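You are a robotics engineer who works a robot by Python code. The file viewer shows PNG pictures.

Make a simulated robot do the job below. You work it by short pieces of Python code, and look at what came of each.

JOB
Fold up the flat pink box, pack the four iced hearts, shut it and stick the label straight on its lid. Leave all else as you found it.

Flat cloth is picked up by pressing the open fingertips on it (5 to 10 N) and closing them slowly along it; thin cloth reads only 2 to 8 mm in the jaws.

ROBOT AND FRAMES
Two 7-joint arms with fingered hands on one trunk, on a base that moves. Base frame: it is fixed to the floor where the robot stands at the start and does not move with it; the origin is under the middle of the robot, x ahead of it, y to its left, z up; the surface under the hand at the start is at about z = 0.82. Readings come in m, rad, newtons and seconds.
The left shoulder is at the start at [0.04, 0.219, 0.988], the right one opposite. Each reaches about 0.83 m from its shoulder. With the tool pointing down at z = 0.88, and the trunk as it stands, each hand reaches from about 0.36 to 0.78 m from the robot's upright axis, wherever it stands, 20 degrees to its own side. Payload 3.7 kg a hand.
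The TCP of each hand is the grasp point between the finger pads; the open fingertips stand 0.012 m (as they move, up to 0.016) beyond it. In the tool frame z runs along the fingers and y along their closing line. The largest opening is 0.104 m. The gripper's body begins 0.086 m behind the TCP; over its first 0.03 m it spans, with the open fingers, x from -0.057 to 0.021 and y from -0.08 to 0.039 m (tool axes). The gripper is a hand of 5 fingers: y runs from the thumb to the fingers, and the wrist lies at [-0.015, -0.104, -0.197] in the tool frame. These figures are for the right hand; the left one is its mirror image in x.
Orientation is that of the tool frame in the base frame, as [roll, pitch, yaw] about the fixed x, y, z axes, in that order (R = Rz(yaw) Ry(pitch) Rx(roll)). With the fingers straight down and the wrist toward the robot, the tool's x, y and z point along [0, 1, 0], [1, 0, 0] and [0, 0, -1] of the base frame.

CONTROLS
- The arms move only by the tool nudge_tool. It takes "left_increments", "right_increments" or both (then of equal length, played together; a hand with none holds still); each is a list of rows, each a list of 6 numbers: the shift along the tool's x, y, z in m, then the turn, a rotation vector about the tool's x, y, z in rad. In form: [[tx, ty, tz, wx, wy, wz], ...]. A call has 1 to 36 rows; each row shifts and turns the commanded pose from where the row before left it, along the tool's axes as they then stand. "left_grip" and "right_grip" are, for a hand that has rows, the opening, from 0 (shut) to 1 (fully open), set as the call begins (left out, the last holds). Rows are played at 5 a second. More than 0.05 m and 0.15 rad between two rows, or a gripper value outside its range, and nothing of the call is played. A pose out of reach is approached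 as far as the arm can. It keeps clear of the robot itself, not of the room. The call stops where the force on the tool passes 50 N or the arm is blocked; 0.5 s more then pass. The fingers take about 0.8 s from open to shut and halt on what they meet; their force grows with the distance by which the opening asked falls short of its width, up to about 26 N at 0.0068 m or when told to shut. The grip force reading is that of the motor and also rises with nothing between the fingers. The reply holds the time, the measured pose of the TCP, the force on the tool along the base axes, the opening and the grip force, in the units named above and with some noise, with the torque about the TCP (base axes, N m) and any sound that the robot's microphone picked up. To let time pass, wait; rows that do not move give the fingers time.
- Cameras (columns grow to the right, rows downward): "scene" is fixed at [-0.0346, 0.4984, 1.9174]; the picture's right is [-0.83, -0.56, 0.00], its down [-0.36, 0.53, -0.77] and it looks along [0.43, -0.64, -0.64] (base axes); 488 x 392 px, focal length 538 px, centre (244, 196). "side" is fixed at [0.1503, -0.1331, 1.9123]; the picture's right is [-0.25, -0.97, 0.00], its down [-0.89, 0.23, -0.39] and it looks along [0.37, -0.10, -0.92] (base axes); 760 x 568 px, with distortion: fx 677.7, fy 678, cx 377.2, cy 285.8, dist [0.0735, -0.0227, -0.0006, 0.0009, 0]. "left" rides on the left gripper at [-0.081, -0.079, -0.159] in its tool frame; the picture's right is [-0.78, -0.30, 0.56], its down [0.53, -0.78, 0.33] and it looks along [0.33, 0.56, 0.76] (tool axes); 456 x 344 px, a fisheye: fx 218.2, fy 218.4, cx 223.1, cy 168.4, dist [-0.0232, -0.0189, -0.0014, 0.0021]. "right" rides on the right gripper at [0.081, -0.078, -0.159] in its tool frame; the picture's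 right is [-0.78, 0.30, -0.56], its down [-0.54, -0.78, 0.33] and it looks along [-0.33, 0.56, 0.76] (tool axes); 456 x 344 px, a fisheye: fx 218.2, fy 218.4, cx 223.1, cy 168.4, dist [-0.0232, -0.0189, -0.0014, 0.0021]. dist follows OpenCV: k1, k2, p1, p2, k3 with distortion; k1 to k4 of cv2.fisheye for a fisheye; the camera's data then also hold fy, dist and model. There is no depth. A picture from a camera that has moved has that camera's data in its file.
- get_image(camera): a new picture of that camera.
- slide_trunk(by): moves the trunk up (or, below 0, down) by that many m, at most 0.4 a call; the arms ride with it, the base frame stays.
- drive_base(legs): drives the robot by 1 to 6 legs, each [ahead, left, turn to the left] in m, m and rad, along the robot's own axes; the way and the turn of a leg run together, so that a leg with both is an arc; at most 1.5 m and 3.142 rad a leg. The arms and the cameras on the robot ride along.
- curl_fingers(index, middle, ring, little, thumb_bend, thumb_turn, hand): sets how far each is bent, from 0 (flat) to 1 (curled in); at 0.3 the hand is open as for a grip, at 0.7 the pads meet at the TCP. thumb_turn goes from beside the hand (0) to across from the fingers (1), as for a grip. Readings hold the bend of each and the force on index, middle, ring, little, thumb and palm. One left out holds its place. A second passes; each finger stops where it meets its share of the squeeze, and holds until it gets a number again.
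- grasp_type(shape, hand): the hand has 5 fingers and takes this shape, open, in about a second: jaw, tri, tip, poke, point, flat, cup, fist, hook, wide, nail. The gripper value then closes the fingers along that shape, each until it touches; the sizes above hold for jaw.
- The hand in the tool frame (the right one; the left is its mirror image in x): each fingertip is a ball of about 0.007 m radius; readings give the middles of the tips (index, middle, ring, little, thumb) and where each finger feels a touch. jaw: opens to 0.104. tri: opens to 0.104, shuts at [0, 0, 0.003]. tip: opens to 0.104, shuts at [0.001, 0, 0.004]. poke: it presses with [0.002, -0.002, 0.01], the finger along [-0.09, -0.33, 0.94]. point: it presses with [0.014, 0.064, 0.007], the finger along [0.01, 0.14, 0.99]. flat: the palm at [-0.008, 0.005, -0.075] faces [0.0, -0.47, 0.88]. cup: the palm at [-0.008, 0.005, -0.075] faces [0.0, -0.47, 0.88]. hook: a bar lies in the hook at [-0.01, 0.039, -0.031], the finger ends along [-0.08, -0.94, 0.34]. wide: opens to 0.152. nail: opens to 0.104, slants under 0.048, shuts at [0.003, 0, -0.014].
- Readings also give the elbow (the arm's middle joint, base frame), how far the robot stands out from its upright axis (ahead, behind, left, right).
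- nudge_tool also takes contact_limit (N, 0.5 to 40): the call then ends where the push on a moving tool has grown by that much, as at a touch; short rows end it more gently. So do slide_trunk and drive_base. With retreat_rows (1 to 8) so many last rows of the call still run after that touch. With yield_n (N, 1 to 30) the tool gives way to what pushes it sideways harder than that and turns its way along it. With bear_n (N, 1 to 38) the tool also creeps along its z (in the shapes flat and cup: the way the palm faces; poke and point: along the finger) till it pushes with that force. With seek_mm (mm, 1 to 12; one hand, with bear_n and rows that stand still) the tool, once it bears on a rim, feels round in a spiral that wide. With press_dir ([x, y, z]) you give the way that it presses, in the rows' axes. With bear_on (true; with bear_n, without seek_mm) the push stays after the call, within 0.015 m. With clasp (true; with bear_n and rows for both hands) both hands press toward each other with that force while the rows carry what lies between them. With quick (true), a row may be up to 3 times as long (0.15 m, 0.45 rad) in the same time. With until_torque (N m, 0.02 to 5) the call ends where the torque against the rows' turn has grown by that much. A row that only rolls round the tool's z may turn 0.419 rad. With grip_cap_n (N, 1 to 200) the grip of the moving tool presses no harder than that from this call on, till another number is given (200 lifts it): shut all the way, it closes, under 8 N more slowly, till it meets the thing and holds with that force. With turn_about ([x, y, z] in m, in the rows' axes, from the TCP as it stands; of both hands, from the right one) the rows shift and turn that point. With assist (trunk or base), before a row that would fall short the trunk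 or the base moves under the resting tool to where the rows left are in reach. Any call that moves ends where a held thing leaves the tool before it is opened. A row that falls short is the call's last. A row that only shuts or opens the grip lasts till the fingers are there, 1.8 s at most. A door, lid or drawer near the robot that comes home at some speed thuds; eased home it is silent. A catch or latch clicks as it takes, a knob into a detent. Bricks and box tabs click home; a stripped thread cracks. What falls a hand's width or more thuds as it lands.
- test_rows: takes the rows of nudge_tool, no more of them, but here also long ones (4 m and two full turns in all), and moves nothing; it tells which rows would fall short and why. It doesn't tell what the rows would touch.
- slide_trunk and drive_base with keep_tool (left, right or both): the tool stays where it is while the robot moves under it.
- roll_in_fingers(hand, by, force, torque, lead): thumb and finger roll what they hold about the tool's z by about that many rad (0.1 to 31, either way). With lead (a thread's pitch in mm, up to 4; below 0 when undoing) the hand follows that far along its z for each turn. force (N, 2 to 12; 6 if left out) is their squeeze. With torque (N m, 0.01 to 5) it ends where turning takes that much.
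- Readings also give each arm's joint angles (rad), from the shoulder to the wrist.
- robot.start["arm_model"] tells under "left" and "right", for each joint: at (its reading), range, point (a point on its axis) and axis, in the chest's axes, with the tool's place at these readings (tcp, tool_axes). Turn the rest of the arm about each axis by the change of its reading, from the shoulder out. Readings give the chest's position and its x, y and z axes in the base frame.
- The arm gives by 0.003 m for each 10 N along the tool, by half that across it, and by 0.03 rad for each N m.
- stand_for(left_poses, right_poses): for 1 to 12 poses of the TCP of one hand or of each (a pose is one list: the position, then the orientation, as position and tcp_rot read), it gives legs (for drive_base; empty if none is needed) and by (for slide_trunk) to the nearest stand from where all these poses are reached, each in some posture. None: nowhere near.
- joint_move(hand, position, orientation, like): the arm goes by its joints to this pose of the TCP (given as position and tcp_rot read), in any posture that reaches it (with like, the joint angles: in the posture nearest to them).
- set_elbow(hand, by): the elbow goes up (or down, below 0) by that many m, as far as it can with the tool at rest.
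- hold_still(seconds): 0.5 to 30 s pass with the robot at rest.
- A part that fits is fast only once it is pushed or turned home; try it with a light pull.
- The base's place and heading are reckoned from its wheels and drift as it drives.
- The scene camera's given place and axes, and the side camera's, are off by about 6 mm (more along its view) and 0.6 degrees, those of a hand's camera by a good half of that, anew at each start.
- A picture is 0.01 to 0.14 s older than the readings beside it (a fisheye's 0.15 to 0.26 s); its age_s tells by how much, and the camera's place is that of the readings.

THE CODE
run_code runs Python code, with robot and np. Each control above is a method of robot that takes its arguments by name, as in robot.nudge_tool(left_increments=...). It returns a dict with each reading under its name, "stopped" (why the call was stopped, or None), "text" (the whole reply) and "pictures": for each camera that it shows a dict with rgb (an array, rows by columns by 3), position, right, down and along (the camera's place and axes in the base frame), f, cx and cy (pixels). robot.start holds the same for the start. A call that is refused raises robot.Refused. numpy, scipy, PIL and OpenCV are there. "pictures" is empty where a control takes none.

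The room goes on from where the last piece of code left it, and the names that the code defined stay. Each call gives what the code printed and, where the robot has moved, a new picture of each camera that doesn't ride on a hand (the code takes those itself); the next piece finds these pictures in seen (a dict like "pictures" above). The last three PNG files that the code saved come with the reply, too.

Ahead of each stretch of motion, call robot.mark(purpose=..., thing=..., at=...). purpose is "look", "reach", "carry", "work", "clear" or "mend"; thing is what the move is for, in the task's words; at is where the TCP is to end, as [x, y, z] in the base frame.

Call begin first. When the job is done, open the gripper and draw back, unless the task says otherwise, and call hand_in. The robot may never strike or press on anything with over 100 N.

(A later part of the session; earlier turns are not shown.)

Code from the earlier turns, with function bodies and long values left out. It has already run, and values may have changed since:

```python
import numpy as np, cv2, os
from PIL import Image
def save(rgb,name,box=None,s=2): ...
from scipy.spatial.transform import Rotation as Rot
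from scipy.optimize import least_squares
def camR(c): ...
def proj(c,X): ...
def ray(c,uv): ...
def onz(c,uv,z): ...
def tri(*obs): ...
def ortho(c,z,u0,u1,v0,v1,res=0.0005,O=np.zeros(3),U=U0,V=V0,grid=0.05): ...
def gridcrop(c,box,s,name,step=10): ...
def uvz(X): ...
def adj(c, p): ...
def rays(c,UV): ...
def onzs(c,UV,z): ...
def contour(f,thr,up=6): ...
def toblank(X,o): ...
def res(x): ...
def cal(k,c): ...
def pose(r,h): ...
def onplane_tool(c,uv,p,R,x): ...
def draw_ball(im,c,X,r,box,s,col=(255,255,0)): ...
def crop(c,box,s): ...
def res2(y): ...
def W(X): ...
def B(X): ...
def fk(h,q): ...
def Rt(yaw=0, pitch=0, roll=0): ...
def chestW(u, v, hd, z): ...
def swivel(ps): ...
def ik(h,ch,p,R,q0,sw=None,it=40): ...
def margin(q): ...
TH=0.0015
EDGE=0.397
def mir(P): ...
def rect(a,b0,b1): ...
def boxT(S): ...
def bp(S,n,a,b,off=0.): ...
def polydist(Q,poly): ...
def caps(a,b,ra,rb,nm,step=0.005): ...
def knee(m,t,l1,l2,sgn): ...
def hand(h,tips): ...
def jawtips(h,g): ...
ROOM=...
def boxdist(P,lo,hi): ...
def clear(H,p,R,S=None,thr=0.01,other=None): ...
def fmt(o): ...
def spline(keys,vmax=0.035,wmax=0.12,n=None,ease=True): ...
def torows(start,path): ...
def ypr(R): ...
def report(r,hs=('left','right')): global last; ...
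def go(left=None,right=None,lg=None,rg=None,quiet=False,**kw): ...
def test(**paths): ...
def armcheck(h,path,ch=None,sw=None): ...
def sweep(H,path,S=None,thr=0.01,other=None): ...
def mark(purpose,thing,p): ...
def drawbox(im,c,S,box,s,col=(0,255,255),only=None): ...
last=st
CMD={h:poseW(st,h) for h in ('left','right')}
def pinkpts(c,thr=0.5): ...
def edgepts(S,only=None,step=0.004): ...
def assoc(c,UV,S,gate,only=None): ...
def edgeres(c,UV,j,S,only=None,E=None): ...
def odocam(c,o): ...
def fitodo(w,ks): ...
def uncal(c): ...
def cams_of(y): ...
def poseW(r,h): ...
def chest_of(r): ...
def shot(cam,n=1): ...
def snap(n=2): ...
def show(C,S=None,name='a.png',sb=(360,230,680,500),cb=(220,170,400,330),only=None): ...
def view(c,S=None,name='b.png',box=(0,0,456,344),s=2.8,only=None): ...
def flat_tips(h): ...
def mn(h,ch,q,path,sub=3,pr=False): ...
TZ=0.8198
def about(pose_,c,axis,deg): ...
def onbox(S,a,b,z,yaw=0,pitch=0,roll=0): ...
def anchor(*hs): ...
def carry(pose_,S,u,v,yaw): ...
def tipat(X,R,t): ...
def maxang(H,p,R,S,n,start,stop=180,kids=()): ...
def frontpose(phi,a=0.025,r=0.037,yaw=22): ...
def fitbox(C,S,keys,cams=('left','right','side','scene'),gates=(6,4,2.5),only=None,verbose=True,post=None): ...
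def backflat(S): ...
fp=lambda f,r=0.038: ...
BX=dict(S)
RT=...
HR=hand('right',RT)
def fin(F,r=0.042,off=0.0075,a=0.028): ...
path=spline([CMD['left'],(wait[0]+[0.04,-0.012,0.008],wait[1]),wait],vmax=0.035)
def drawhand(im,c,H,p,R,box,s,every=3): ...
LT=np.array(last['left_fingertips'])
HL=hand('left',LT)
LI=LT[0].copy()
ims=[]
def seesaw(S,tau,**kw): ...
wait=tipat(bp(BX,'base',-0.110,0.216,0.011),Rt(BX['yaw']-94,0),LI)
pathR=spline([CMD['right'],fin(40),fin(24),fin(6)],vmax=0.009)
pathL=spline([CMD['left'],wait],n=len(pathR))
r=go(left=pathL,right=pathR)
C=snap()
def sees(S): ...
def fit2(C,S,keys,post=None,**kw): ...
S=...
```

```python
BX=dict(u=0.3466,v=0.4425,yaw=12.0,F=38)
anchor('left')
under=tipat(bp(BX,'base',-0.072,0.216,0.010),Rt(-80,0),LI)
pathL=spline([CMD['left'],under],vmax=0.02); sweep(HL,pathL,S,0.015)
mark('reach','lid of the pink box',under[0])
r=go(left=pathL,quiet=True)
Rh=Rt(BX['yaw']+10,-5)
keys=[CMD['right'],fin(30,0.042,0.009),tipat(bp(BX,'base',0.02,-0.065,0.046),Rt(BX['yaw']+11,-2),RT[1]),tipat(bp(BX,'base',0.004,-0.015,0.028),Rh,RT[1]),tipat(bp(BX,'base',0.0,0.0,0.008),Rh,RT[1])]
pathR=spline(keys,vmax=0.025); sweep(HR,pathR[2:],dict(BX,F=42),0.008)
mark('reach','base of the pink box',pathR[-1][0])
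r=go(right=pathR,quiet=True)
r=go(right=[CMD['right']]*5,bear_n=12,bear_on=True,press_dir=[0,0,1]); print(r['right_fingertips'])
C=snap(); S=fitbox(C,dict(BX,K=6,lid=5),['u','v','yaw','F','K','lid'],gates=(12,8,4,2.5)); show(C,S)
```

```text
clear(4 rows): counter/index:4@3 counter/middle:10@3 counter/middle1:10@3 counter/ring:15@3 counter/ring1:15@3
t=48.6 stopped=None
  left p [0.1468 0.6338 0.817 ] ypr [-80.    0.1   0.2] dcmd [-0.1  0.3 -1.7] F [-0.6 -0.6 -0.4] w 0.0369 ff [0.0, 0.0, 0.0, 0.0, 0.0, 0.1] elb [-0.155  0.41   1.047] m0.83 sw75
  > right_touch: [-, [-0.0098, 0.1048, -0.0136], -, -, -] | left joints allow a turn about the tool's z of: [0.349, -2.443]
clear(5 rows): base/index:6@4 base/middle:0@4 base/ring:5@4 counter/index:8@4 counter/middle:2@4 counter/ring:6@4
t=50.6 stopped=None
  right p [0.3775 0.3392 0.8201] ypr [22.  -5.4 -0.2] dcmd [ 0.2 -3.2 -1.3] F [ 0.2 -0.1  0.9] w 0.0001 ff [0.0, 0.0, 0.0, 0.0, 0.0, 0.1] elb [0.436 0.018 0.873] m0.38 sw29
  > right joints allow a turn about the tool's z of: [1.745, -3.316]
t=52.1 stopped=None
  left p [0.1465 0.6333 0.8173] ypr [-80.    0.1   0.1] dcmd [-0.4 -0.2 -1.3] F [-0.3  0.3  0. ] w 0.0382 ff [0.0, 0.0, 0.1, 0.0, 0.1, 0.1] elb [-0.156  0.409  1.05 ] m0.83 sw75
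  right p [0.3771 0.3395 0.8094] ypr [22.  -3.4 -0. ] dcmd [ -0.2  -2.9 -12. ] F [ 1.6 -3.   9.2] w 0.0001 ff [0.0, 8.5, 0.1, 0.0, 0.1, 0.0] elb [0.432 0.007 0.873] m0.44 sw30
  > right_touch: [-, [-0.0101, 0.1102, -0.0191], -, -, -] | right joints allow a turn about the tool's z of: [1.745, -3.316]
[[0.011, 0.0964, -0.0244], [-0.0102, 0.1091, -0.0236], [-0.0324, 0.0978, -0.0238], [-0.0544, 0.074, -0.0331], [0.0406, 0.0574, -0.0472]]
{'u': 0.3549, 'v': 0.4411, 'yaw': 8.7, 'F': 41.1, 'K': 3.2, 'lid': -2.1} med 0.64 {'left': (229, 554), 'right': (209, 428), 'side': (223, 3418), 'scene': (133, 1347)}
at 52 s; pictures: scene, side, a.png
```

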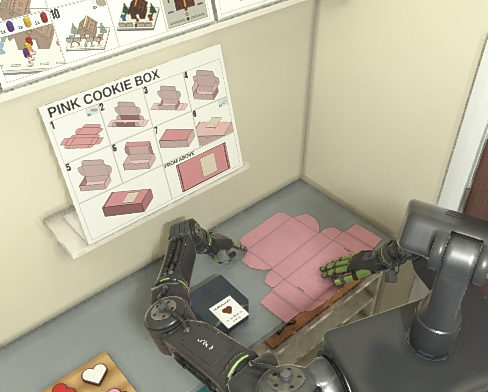

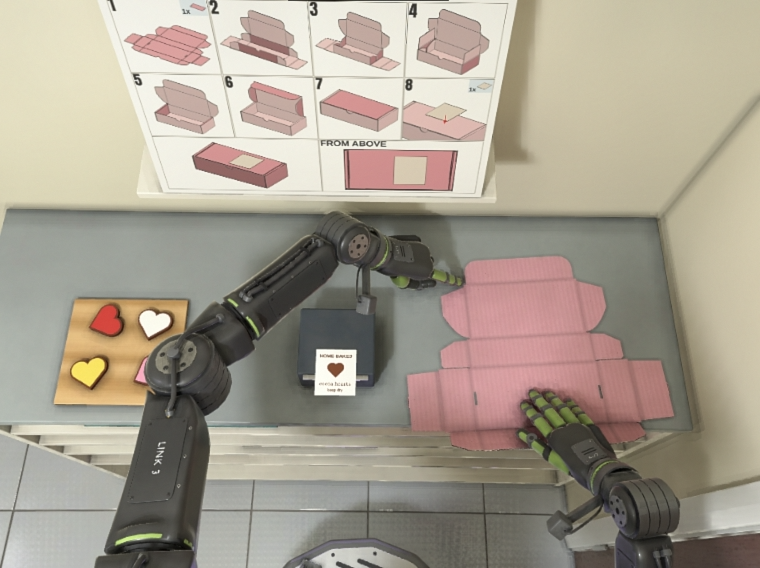

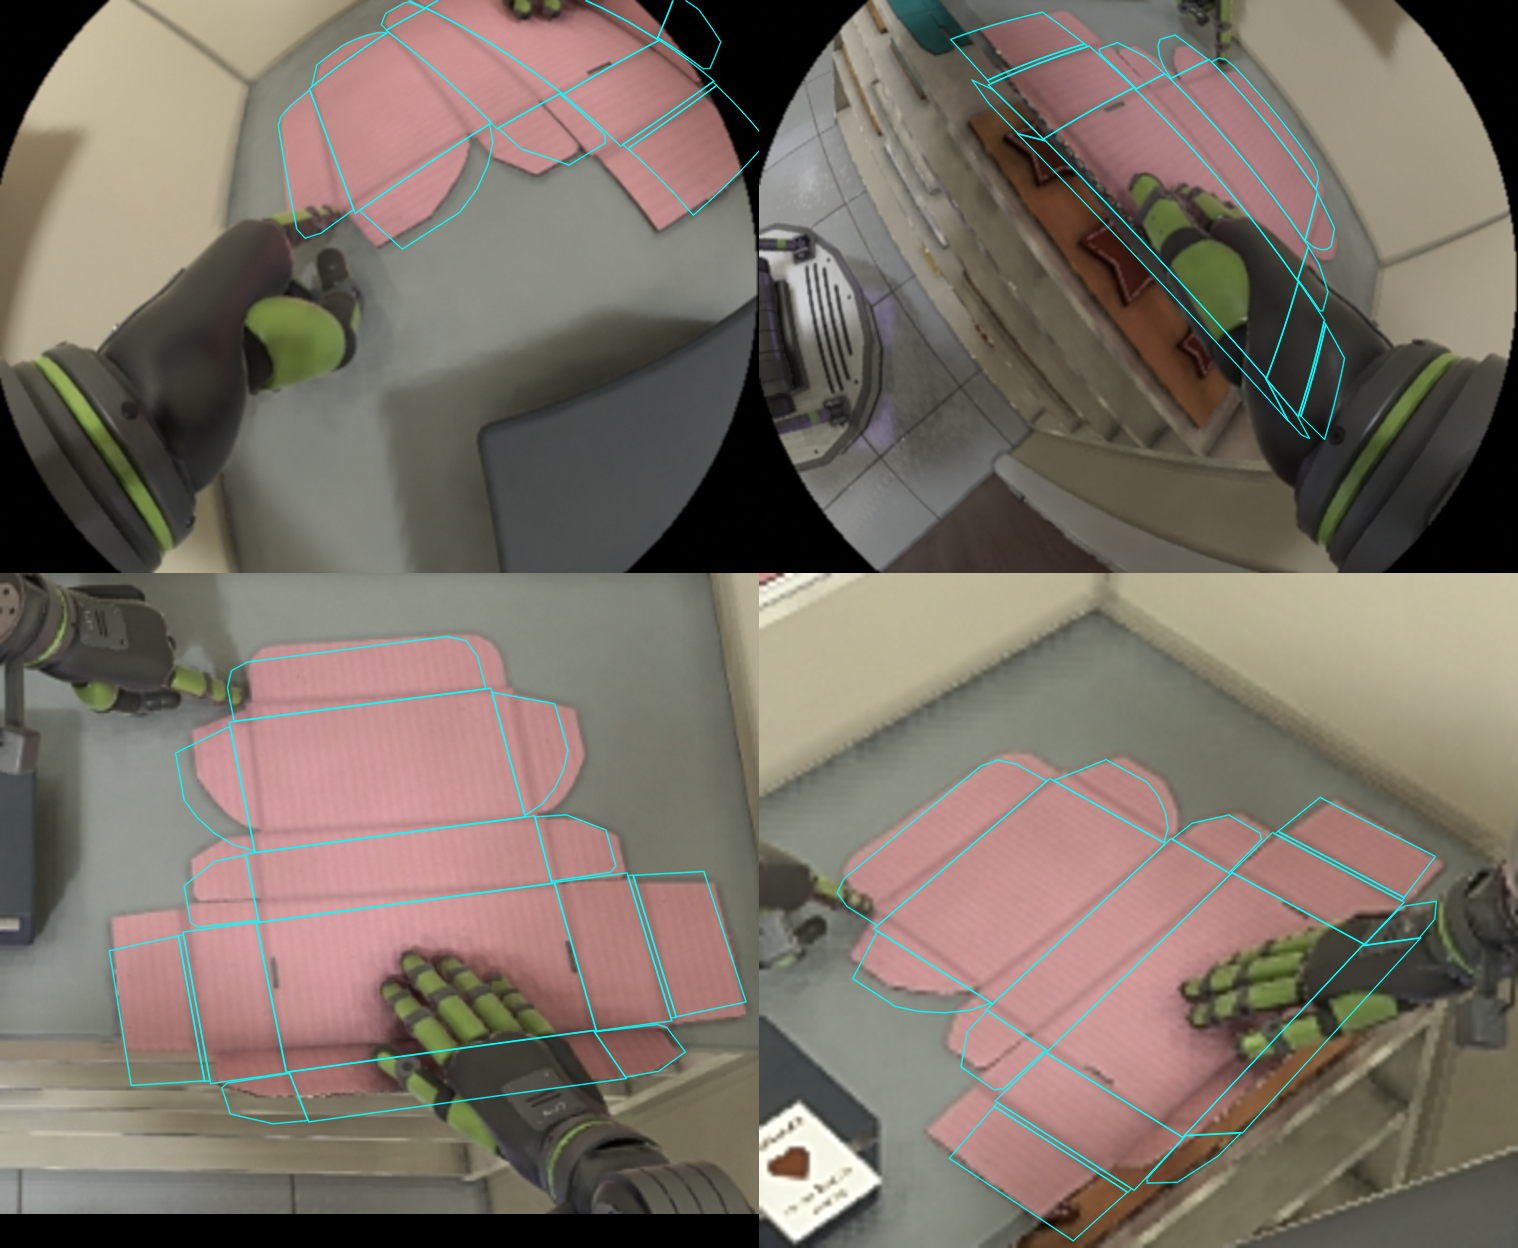

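```python
X=W(onz(C['side'],(360+274/2.375,230+(973-573)/2.375),0.821)); Y=W(onz(C['side'],(360+570/2.375,230+(957-573)/2.375),0.821)); m=(X+Y)/2
BX=fitbox(C,dict(u=m[0],v=m[1],yaw=np.degrees(np.arctan2(*(Y-X)[1::-1])),F=42),['u','v','yaw','F','oL','oR','K'],gates=(8,4,2.5)); show(C,BX)
BX={k:BX[k] for k in('u','v','yaw','F')}
LT=np.array(last['left_fingertips']); LI=LT[0].copy(); HL=hand('left',LT); print(LT)
anchor('left','right')
RL=Rt(BX['yaw']-98,28)
wait=tipat(bp(BX,'base',-0.113,0.214,0.052),RL,LI); under=tipat(bp(BX,'base',-0.056,0.208,0.052),RL,LI)
p,R=CMD['left']
pathL=spline([(p,R),wait],vmax=0.03,wmax=0.09)
def tipF(S,tau,**kw):
    Rb,tb=boxT(S)['base']; c=Rb@np.array([0,-0.0515,0])+tb; t=Rot.from_rotvec(Rb[:,0]*np.radians(tau)).apply(tb-c)+c
    return dict(S,u=t[0],v=t[1],z=t[2],tilt=tau,**kw)
sweep(HL,pathL,BX,0.02); armcheck('left',pathL+[under]); test(left=pathL+spline([wait,under]))
for tau in (8,14,20): print(tau,fmt(clear(HL,*wait,tipF(BX,tau),0.015)),'|',fmt(clear(HL,*under,tipF(BX,tau),0.015)))
q,e,ps=ik('left',chest_of(last),*wait,last['left_joint angles'],75); print(ps[3],ps[5],[ (boxdist(np.linspace(ps[3],ps[5],20),*ROOM[n]).min()-0.045).round(3) for n in('disp','label','board','ledge')])
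```

```text
{'u': 0.3547, 'v': 0.4476, 'yaw': 4.3, 'F': 43.8, 'oL': 0.1, 'oR': 1.2, 'K': 0.2} med 0.3 {'left': (466, 554), 'right': (335, 428), 'side': (749, 3418), 'scene': (272, 1347)}
[[-0.0084  0.0862 -0.013 ]
 [ 0.01   -0.0069 -0.0574]
 [ 0.0254 -0.0102 -0.0631]
 [ 0.0354 -0.009  -0.0667]
 [-0.0109  0.0366 -0.0339]]
clear(8 rows): counter/index:7@0 counter/middle:12@0 counter/middle1:12@0 counter/ring:17@0 counter/ring1:17@0 lid/index:9@0 tuck/index:11@0 wL/index:8@0
left ik err 0.199 margin -26.05 elbow u max -0.087 [  1.26   0.17 -27.71   0.07  28.91  -1.09  -1.75]
test: left hand would fall short: row 7, 8, 9, 10, 11 (row 7: the arm is stretched; short by 0.005 m and 0.052 rad; the last pose is in reach with the trunk moved by -0.15 m; with assist the robot looks for a place from which the rows are in reach)
left fingertips at the last pose, as now bent (base frame): [[0.561, -0.437, 0.873], [0.611, -0.345, 0.868], [0.627, -0.344, 0.872], [0.638, -0.346, 0.876], [0.575, -0.385, 0.868]]
8  | lid/index:12 tuck/index:8 tuck/index1:14 tuck/thumb:11
14  | lid/index:9 lid/index1:10 tuck/index:-5 tuck/index1:-5 wL/index:14 wL/index1:14
20  | 
[-0.0827  0.4034  1.0435] [-0.0288  0.6764  0.9503] [np.float64(0.046), np.float64(0.075), np.float64(0.19), np.float64(0.082)]
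at 52 s; pictures: scene, side, a.png
```

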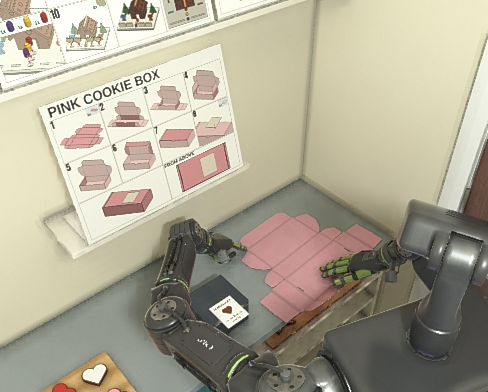

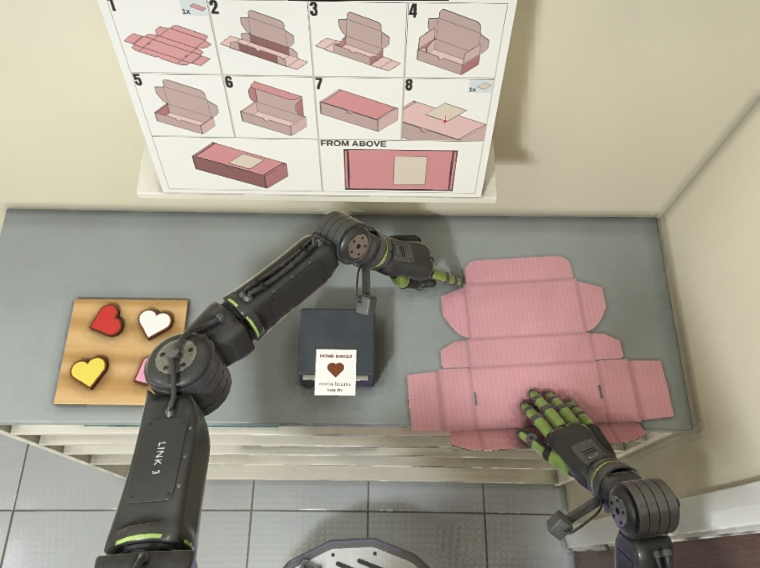

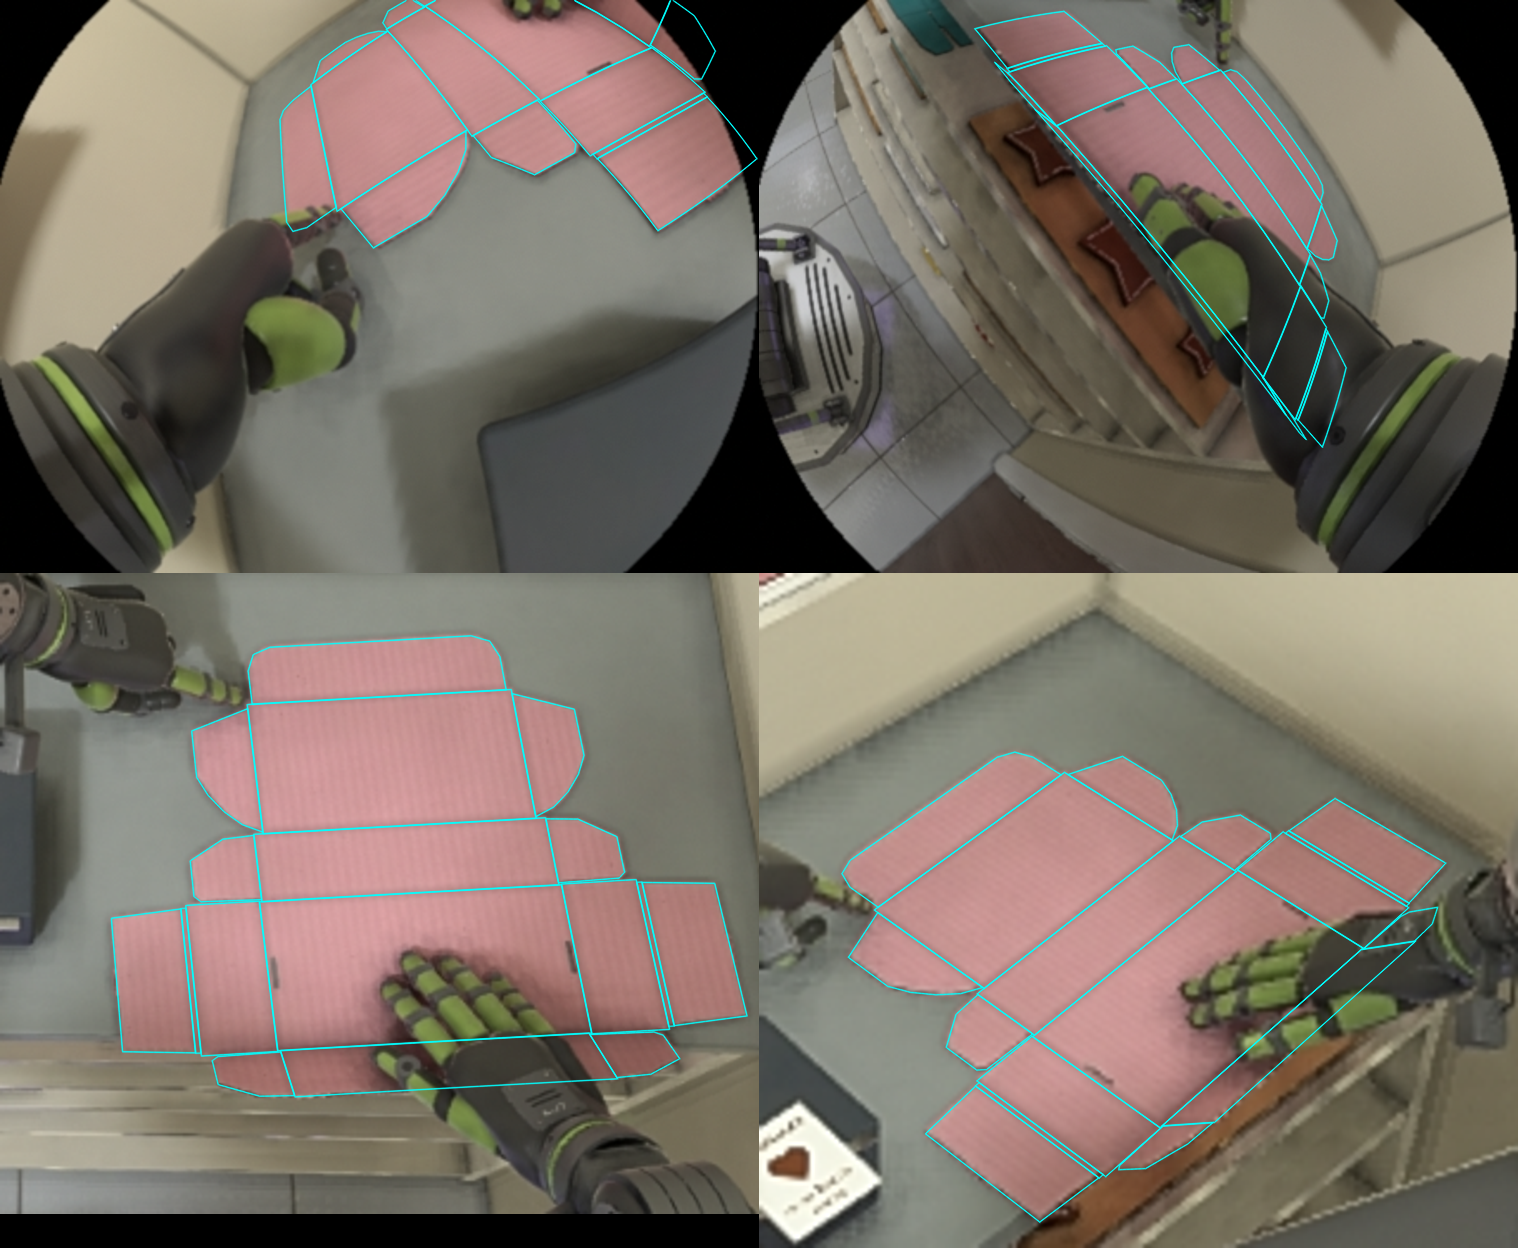

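```python
B1=dict(BX,u=0.340,v=0.4256)
RL=Rt(-86,27)
wait=tipat(bp(B1,'base',-0.118,0.212,0.050),RL,LI); under=tipat(bp(B1,'base',-0.056,0.208,0.050),RL,LI)
pathL=spline([CMD['left'],wait],vmax=0.03,wmax=0.09)
p,R=CMD['right']; pathR=spline([(p,R),(p+[-0.0147,-0.022,0],R)],n=len(pathL))
sweep(HL,pathL+spline([wait,under]),None,0.025); armcheck('left',pathL+[under]); test(left=pathL+spline([wait,under]))
for i,q in enumerate(pathL): print(fmt(clear(HL,*q,dict(BX,u=BX['u']+pathR[i][0][0]-p[0],v=BX['v']+pathR[i][0][1]-p[1]),0.01)))
q,e,ps=ik('left',chest_of(last),*wait,last['left_joint angles'],75); print(ps[3],ps[5],[ (boxdist(np.linspace(ps[3],ps[5],20),*ROOM[n]).min()-0.045).round(3) for n in('disp','label','board','ledge')])
```

```text
clear(10 rows): counter/index:8@0 counter/middle:12@0 counter/middle1:12@0 counter/ring:17@0 counter/ring1:17@0 counter/thumb:24@6 counter/thumb1:22@6 disp/cam:16@6
left ik err 0.000 margin 0.50 elbow u max -0.147 [ 1.12  0.39 -1.27  0.74  2.36 -0.81 -1.45]
test: every row is in reach
left fingertips at the last pose, as now bent (base frame): [[0.543, -0.417, 0.871], [0.581, -0.319, 0.868], [0.596, -0.317, 0.872], [0.607, -0.317, 0.875], [0.551, -0.364, 0.867]]
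counter/index:8 lid/index:9 wL/index:8






[-0.2     0.3917  1.0148] [-0.0481  0.6338  0.9481] [np.float64(0.036), np.float64(0.085), np.float64(0.134), np.float64(0.1)]
at 52 s; pictures: scene, side
```

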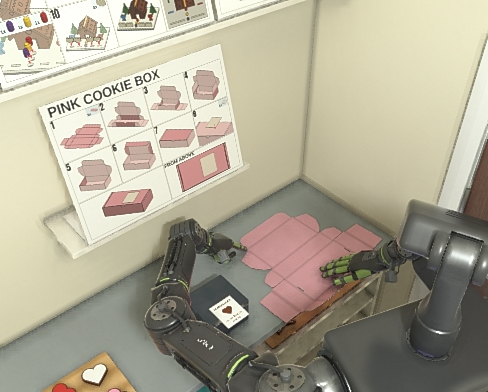

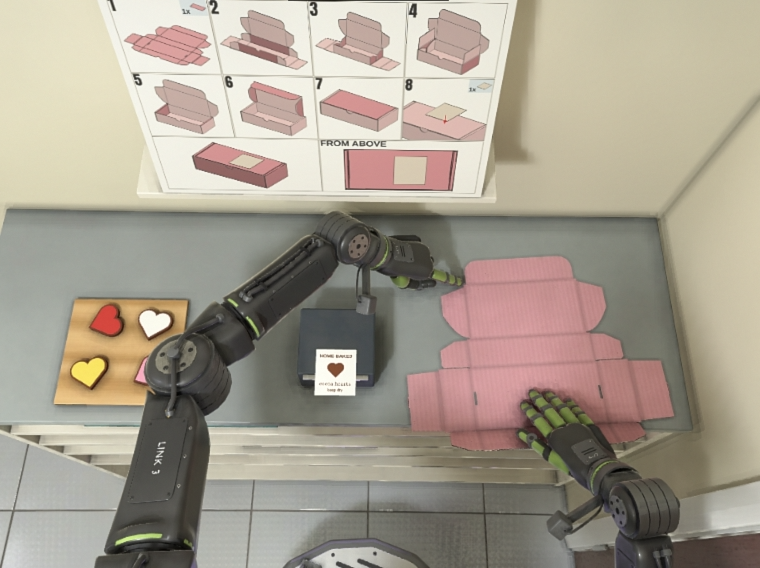

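```python
mark('mend','flat pink box',pathR[-1][0])
r=go(left=pathL,right=pathR); print(r['right_fingertips'])
C=snap(); BX=fitbox(C,B1,['u','v','yaw','F'],gates=(12,8,4,2.5)); show(C,BX)
```

```text
t=54.5 stopped=None
  left p [0.1345 0.6333 0.8205] ypr [-86.1  26.7  -0.1] dcmd [-0.6  1.8  0.7] F [0.7 0.8 0.6] w 0.0382 ff [0.1, 0.0, 0.1, 0.0, 0.0, 0.0] elb [-0.196  0.382  0.996] m0.78 sw63
  right p [0.3633 0.3224 0.8101] ypr [21.4 -2.8  0.2] dcmd [1.1 4.6 3.4] F [ 2.2  2.8 10.9] w 0.0001 ff [0.0, 10.6, 0.1, 0.0, 0.1, 0.0] elb [ 0.428 -0.013  0.869] m0.40 sw30
  > right_touch: [-, [-0.0111, 0.1072, -0.0158], -, -, -] | left joints allow a turn about the tool's z of: [0.349, -0.524] | right joints allow a turn about the tool's z of: [1.745, -3.316]
[[0.011, 0.0964, -0.0244], [-0.0114, 0.1069, -0.021], [-0.0334, 0.0966, -0.0245], [-0.0549, 0.073, -0.0329], [0.0406, 0.0574, -0.0472]]
{'u': 0.3466, 'v': 0.4335, 'yaw': 4.3, 'F': 42.9} med 0.22 {'left': (222, 383), 'right': (343, 426), 'side': (770, 3406), 'scene': (285, 1361)}
at 55 s; pictures: scene, side, a.png
```

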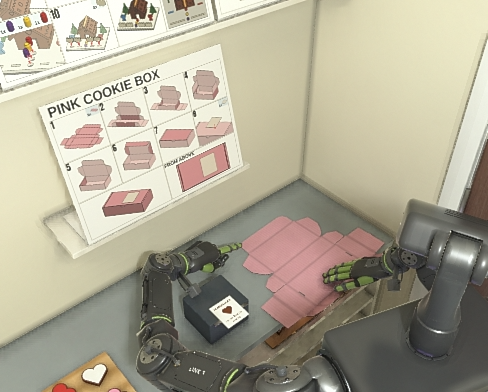

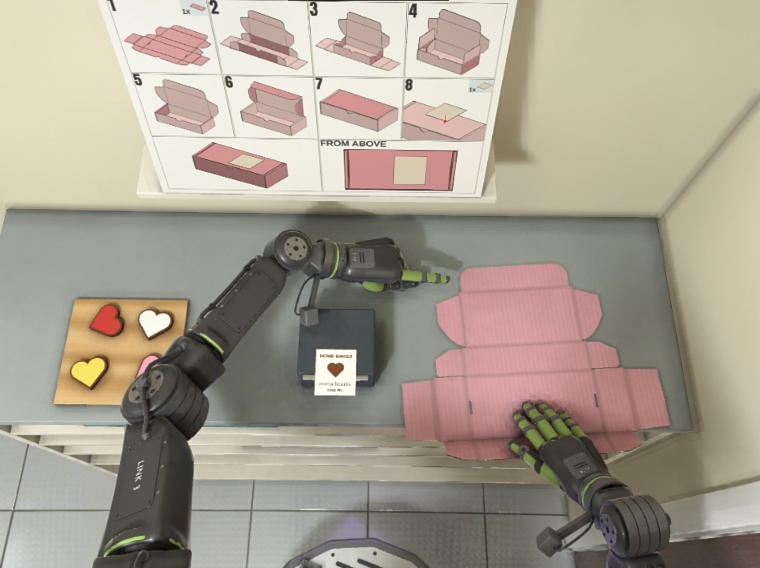

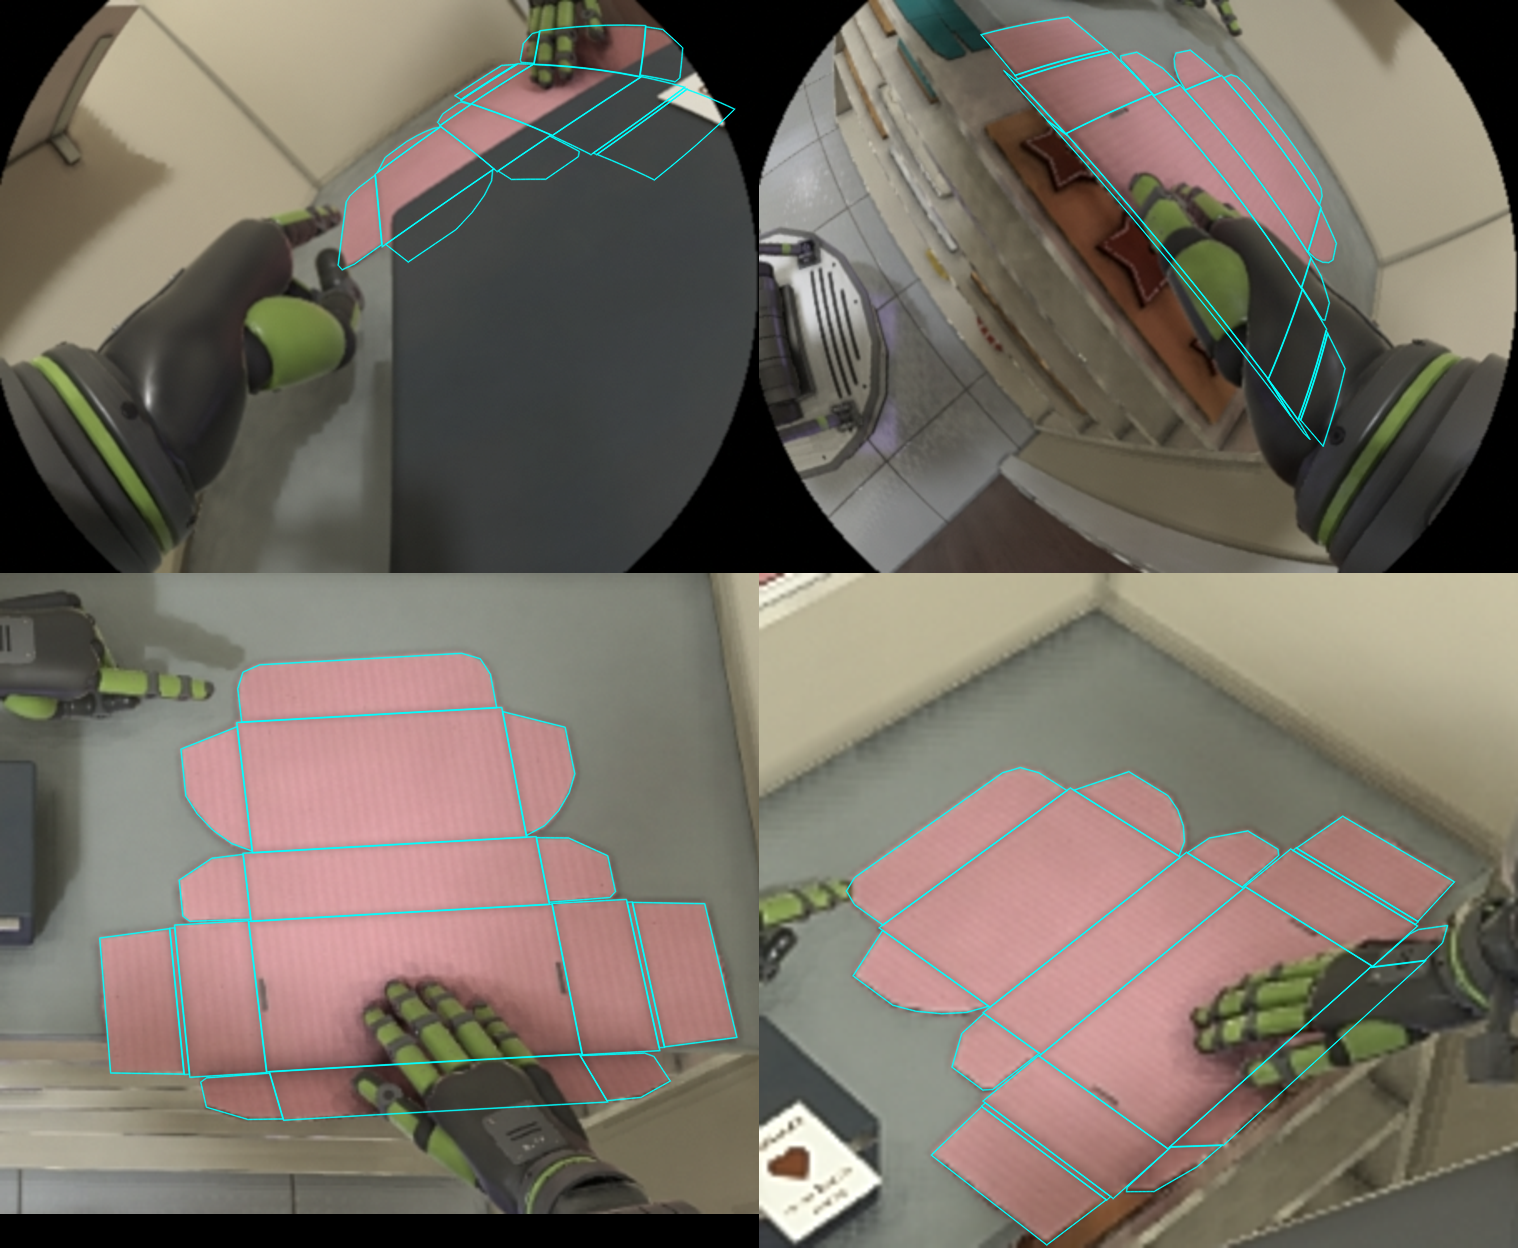

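```python
anchor('left','right')
Ry=Rt(BX['yaw']+15)
fs=lambda S,r=0.042,off=0.0055:tipat(bp(S,'F',0.028,-0.0515-r,off),Ry,RT[1])
p,R=CMD['right']
keys=[(p,R),(p+[0,0,0.016],R),tipat(bp(BX,'base',0.018,-0.055,0.042),Rt(20,-2),RT[1]),fs(dict(BX,F=43),0.042,0.011),fs(dict(BX,F=30))+(0.01,),fs(seesaw(BX,9,F=27))+(0.008,),fs(seesaw(BX,18.5,F=27))+(0.008,)]
pathR=spline(keys,vmax=0.025); sweep(HR,pathR[2:6],BX,0.008); sweep(HR,pathR[5:],None,0.02); armcheck('right',pathR)
for tau in (8,12,16,19): print(tau,fmt(clear(HL,*CMD['left'],seesaw(BX,tau),0.015)))
mark('mend','flat pink box',pathR[-1][0])
r=go(right=pathR,quiet=True)
C=snap(); S=fitbox(C,seesaw(BX,18,F=27),['u','v','z','yaw','tilt','bank','F','K'],gates=(14,8,4,2.5)); show(C,S)
```

```text
clear(4 rows): F/index:0@2 F/middle:-5@3 F/ring:-6@3
clear(4 rows): 
right ik err 0.000 margin 0.23 elbow u max 0.435 [-0.12  0.44  0.21  2.27  0.86 -1.57 -0.43]
8 
12 
16 
19 
t=56.7 stopped=None
  right p [0.4045 0.2373 0.8119] ypr [19.5 -0.5 -0.2] dcmd [-2.2 -6.3 -0. ] F [0.4 0.3 0.6] w 0.0001 ff [0.1, 0.0, 0.0, 0.2, 0.0, 0.0] elb [ 0.427 -0.109  0.878] m0.23 sw37
  > right joints allow a turn about the tool's z of: [1.92, -3.665]
{'u': 0.3426, 'v': 0.4357, 'yaw': -0.5, 'F': 19.8, 'z': 0.8291, 'tilt': 12.6, 'bank': -0.4, 'K': 0.6} med 0.57 {'left': (209, 380), 'right': (193, 431), 'side': (139, 3370), 'scene': (105, 1456)}
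at 57 s; pictures: scene, side, a.png
```

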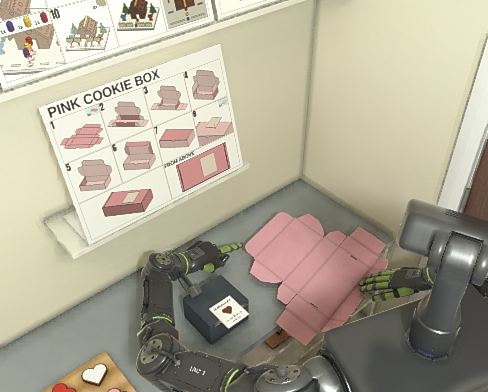

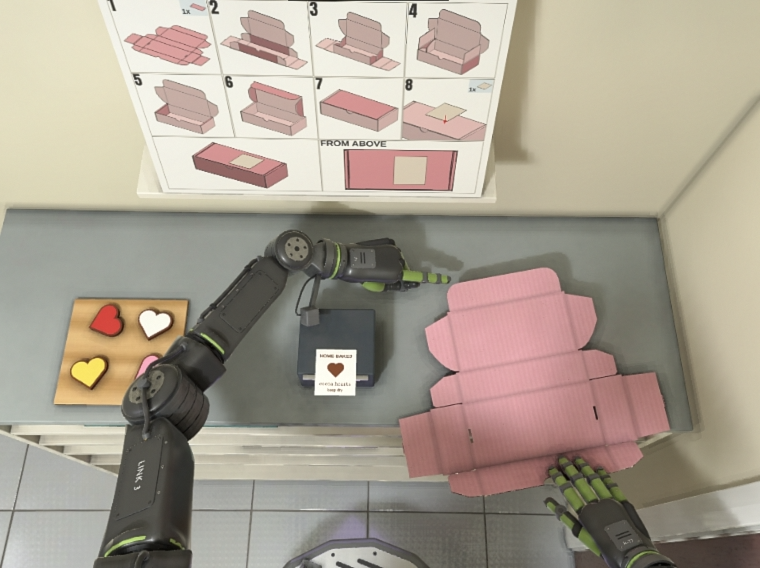

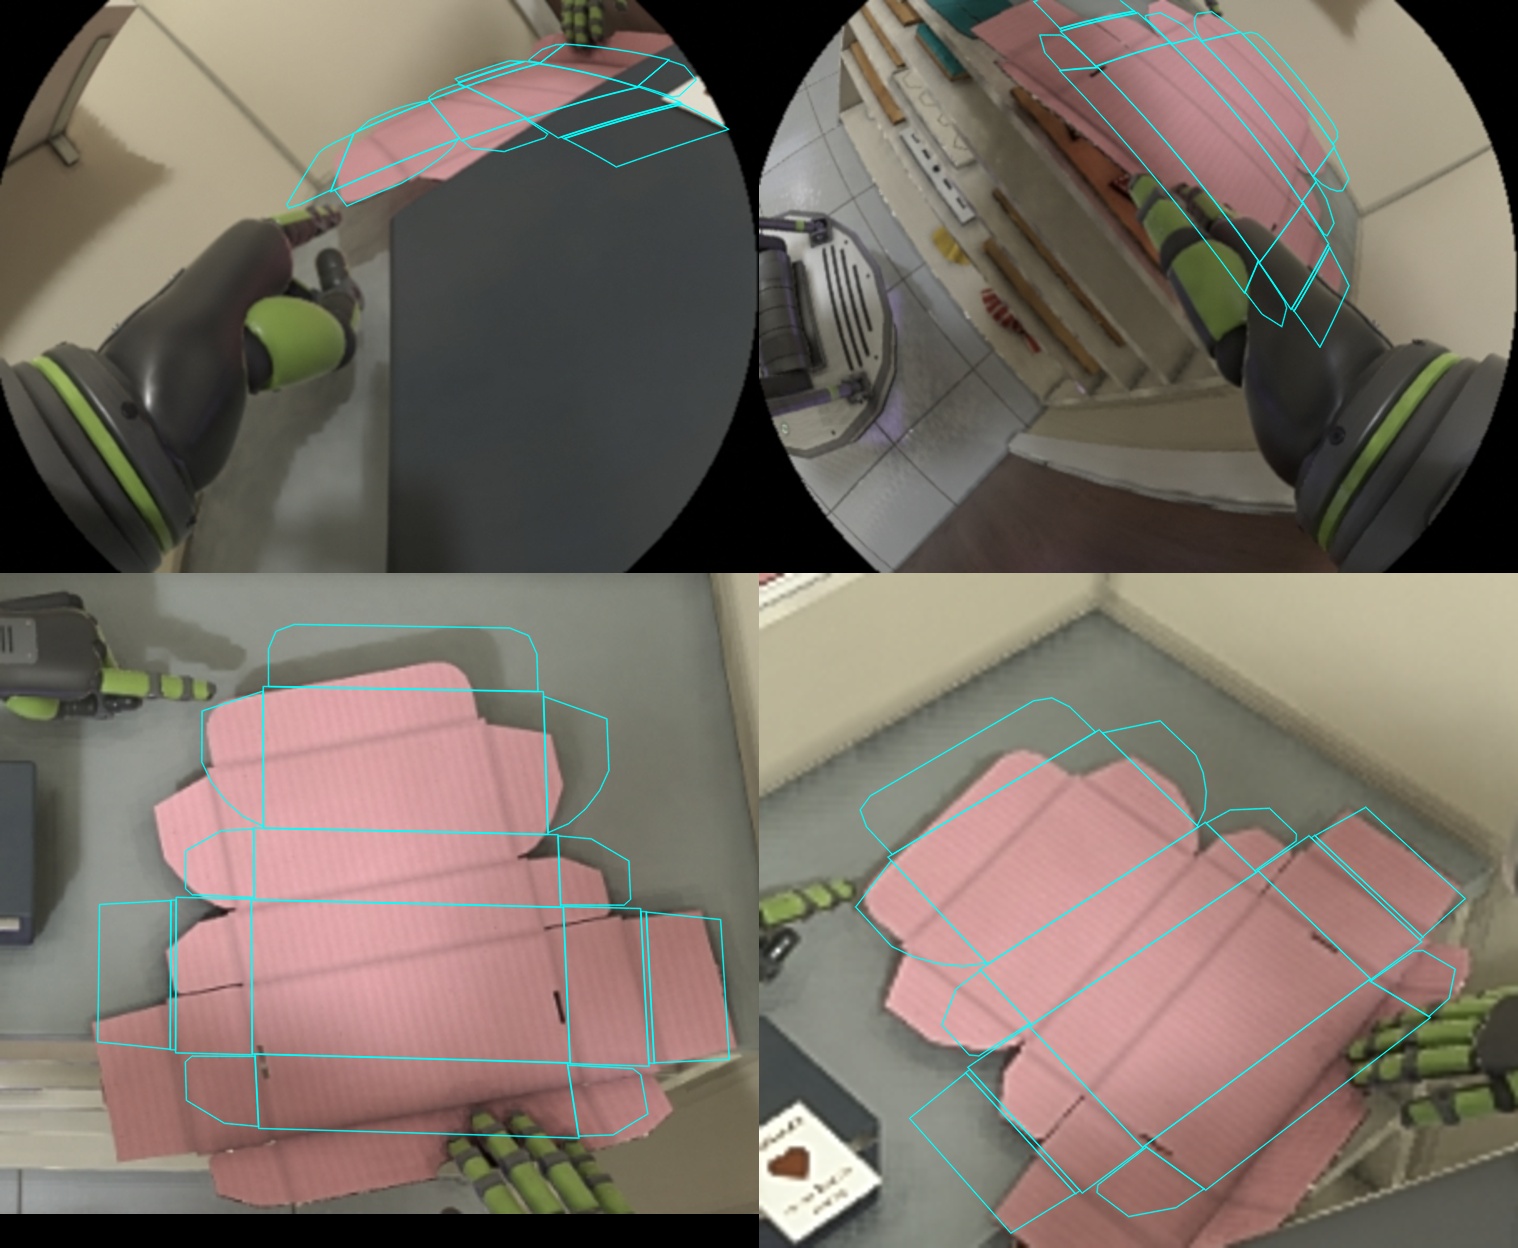

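```python
def comp(k,x,y,sb=(360,230,680,500),cb=(220,170,400,330)):
    if k=='left': return np.array([x,y])/(760/456)
    if k=='right': return np.array([x-759,y])/(760/456)
    b=sb if k=='side' else cb; s=760/(b[2]-b[0]); return np.array([b[0]+(x-(759 if k=='scene' else 0))/s,b[1]+(y-573)/s])
def fitpts(C,S,keys,obs,post=None):
    # obs: (camera, composite x, y, panel, a, b)
    sc=np.array([0.001 if k in('u','v','z') else 1. for k in keys]); x0=np.array([S.get(k,TZ+TH/2 if k=='z' else 0) for k in keys],float)
    def mk(x):
        S2=dict(S); S2.update(zip(keys,x)); return post(S2) if post else S2
    def f(x):
        T=boxT(mk(x)); return np.concatenate([proj(C[k],B(T[n][0]@np.array([a,b,0])+T[n][1]))-comp(k,px,py) for k,px,py,n,a,b in obs]+[(x-x0)/sc*0.02])
    s=least_squares(f,x0,x_scale=sc); print('pts res',s.fun[:2*len(obs)].round(1)); return mk(s.x)
S=fitpts(C,seesaw(BX,12,F=30),['u','v','z','yaw','tilt','bank'],[('side',263,1062,'base',-0.1015,0),('side',560,1008,'base',0.1015,0),('scene',1157,1145,'base',-0.1015,0),('scene',1325,944,'base',0.1015,0),('side',154,806,'wL',-0.1397,0.182),('side',551,735,'wR',0.1397,0.182),('scene',886,1005,'wL',-0.1397,0.182),('scene',1133,757,'wR',0.1397,0.182)])
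S=fitbox(C,S,['u','v','z','yaw','tilt','bank','F','K'],gates=(8,4,2.5)); show(C,S)
p,R=poseW(last,'right'); Rp,tp=boxT(S)['F']
for t in last['right_fingertips']: print(Rp.T@(p+R@np.array(t)-tp))
print(bp(S,'tuck',-0.093,0.215),poseW(last,'left')[0]+poseW(last,'left')[1]@LI)
```

```text
pts res [ 0.   0.  -0.   0.1  0.1  0.1  0.2  0.   0.2  0.  -0.2 -0.1 -0.3 -0.1 -0.  -0.1]
{'u': 0.343, 'v': 0.4007, 'yaw': 11.4, 'F': 41.9, 'z': 0.8225, 'tilt': 11.9, 'bank': -2.7, 'K': 0.1} med 0.28 {'left': (257, 380), 'right': (369, 431), 'side': (743, 3370), 'scene': (335, 1456)}
[ 0.005  -0.0873  0.0064]
[ 0.0252 -0.0731  0.0082]
[ 0.0488 -0.0803  0.008 ]
[ 0.0736 -0.1016  0.0043]
[-0.0173 -0.1365  0.0061]
[0.2102 0.5894 0.8628] [0.2075 0.6299 0.8704]
at 57 s; pictures: a.png
```

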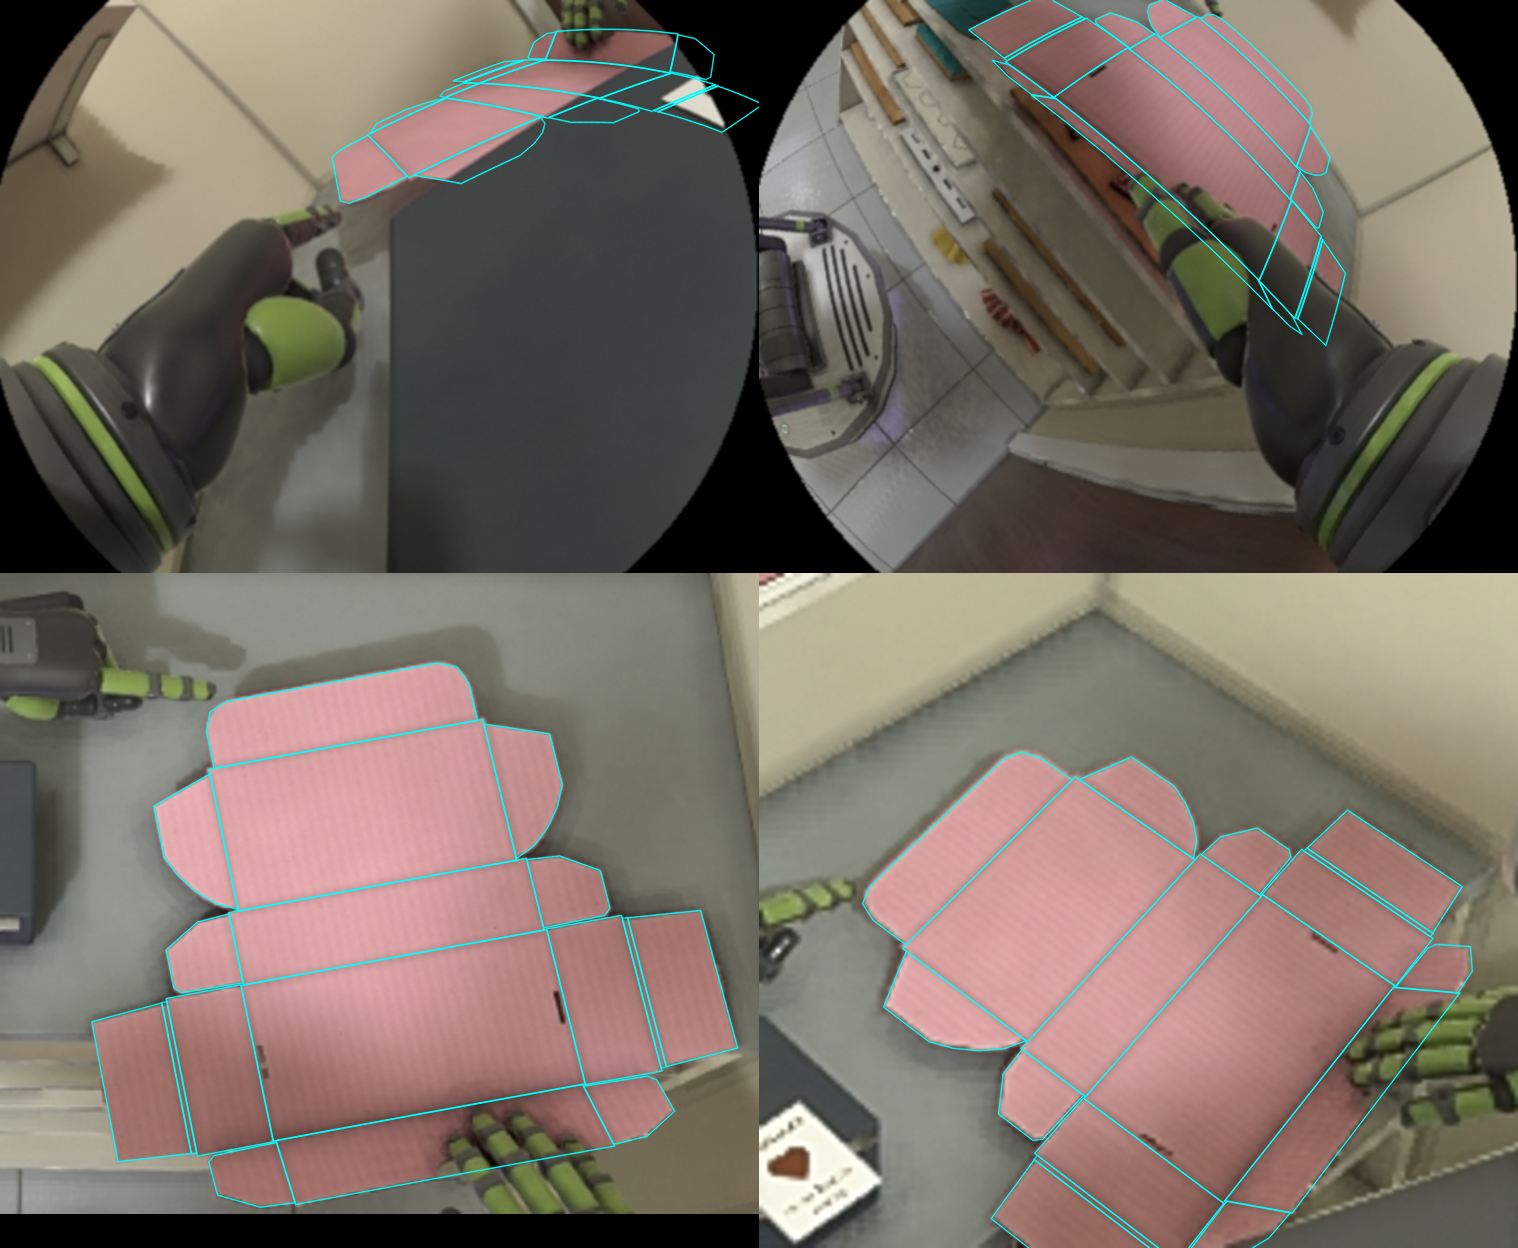

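```python
anchor('left','right')
p,R=CMD['right']; tip=p+R@RT[1]
R2=Rt(19.5,0,4)
print([(R2@t)[2].round(4) for t in RT],[(R@t)[2].round(4) for t in RT])
e=tipat(tip+[-0.003,0.034,0.000],R2,RT[1])
pathR=spline([(p,R),e],vmax=0.007)
p,R=CMD['left']; pathL=spline([(p,R),(p+[-0.026,0.0,0.002],R)],vmax=0.015)
sweep(HL,pathL,None,0.02); sweep(HR,pathR,None,0.03)
mark('mend','flat pink box',e[0])
r=go(left=pathL,right=pathR)
C=snap(); show(C,None)
```

```text
[np.float64(0.0202), np.float64(0.0168), np.float64(0.0221), np.float64(0.0353), np.float64(0.0443)] [np.float64(0.0203), np.float64(0.0153), np.float64(0.019), np.float64(0.0308), np.float64(0.0469)]
clear(3 rows): counter/middle:19@0 counter/middle1:19@0 disp/cam:17@0
clear(6 rows): counter/middle:19@5 counter/ring:21@5
t=58.2 stopped=None
  left p [0.1107 0.6338 0.8221] ypr [-86.   26.8  -0.1] dcmd [0.8 0.3 0.1] F [-0.2 -0.6  0. ] w 0.0382 ff [0.0, 0.0, 0.0, 0.1, 0.0, 0.0] elb [-0.213  0.378  0.993] m0.77 sw63
  right p [0.4049 0.2731 0.8099] ypr [19.5  0.1  3.7] dcmd [ 2.3  1.3 -0.5] F [-0.2 -0.3 -0.2] w 0.0001 ff [0.1, 0.0, 0.0, 0.0, 0.1, 0.1] elb [ 0.429 -0.082  0.873] m0.27 sw34
  > left joints allow a turn about the tool's z of: [0.349, -0.524] | right joints allow a turn about the tool's z of: [1.745, -3.665]
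at 58 s; pictures: scene, side, a.png
```

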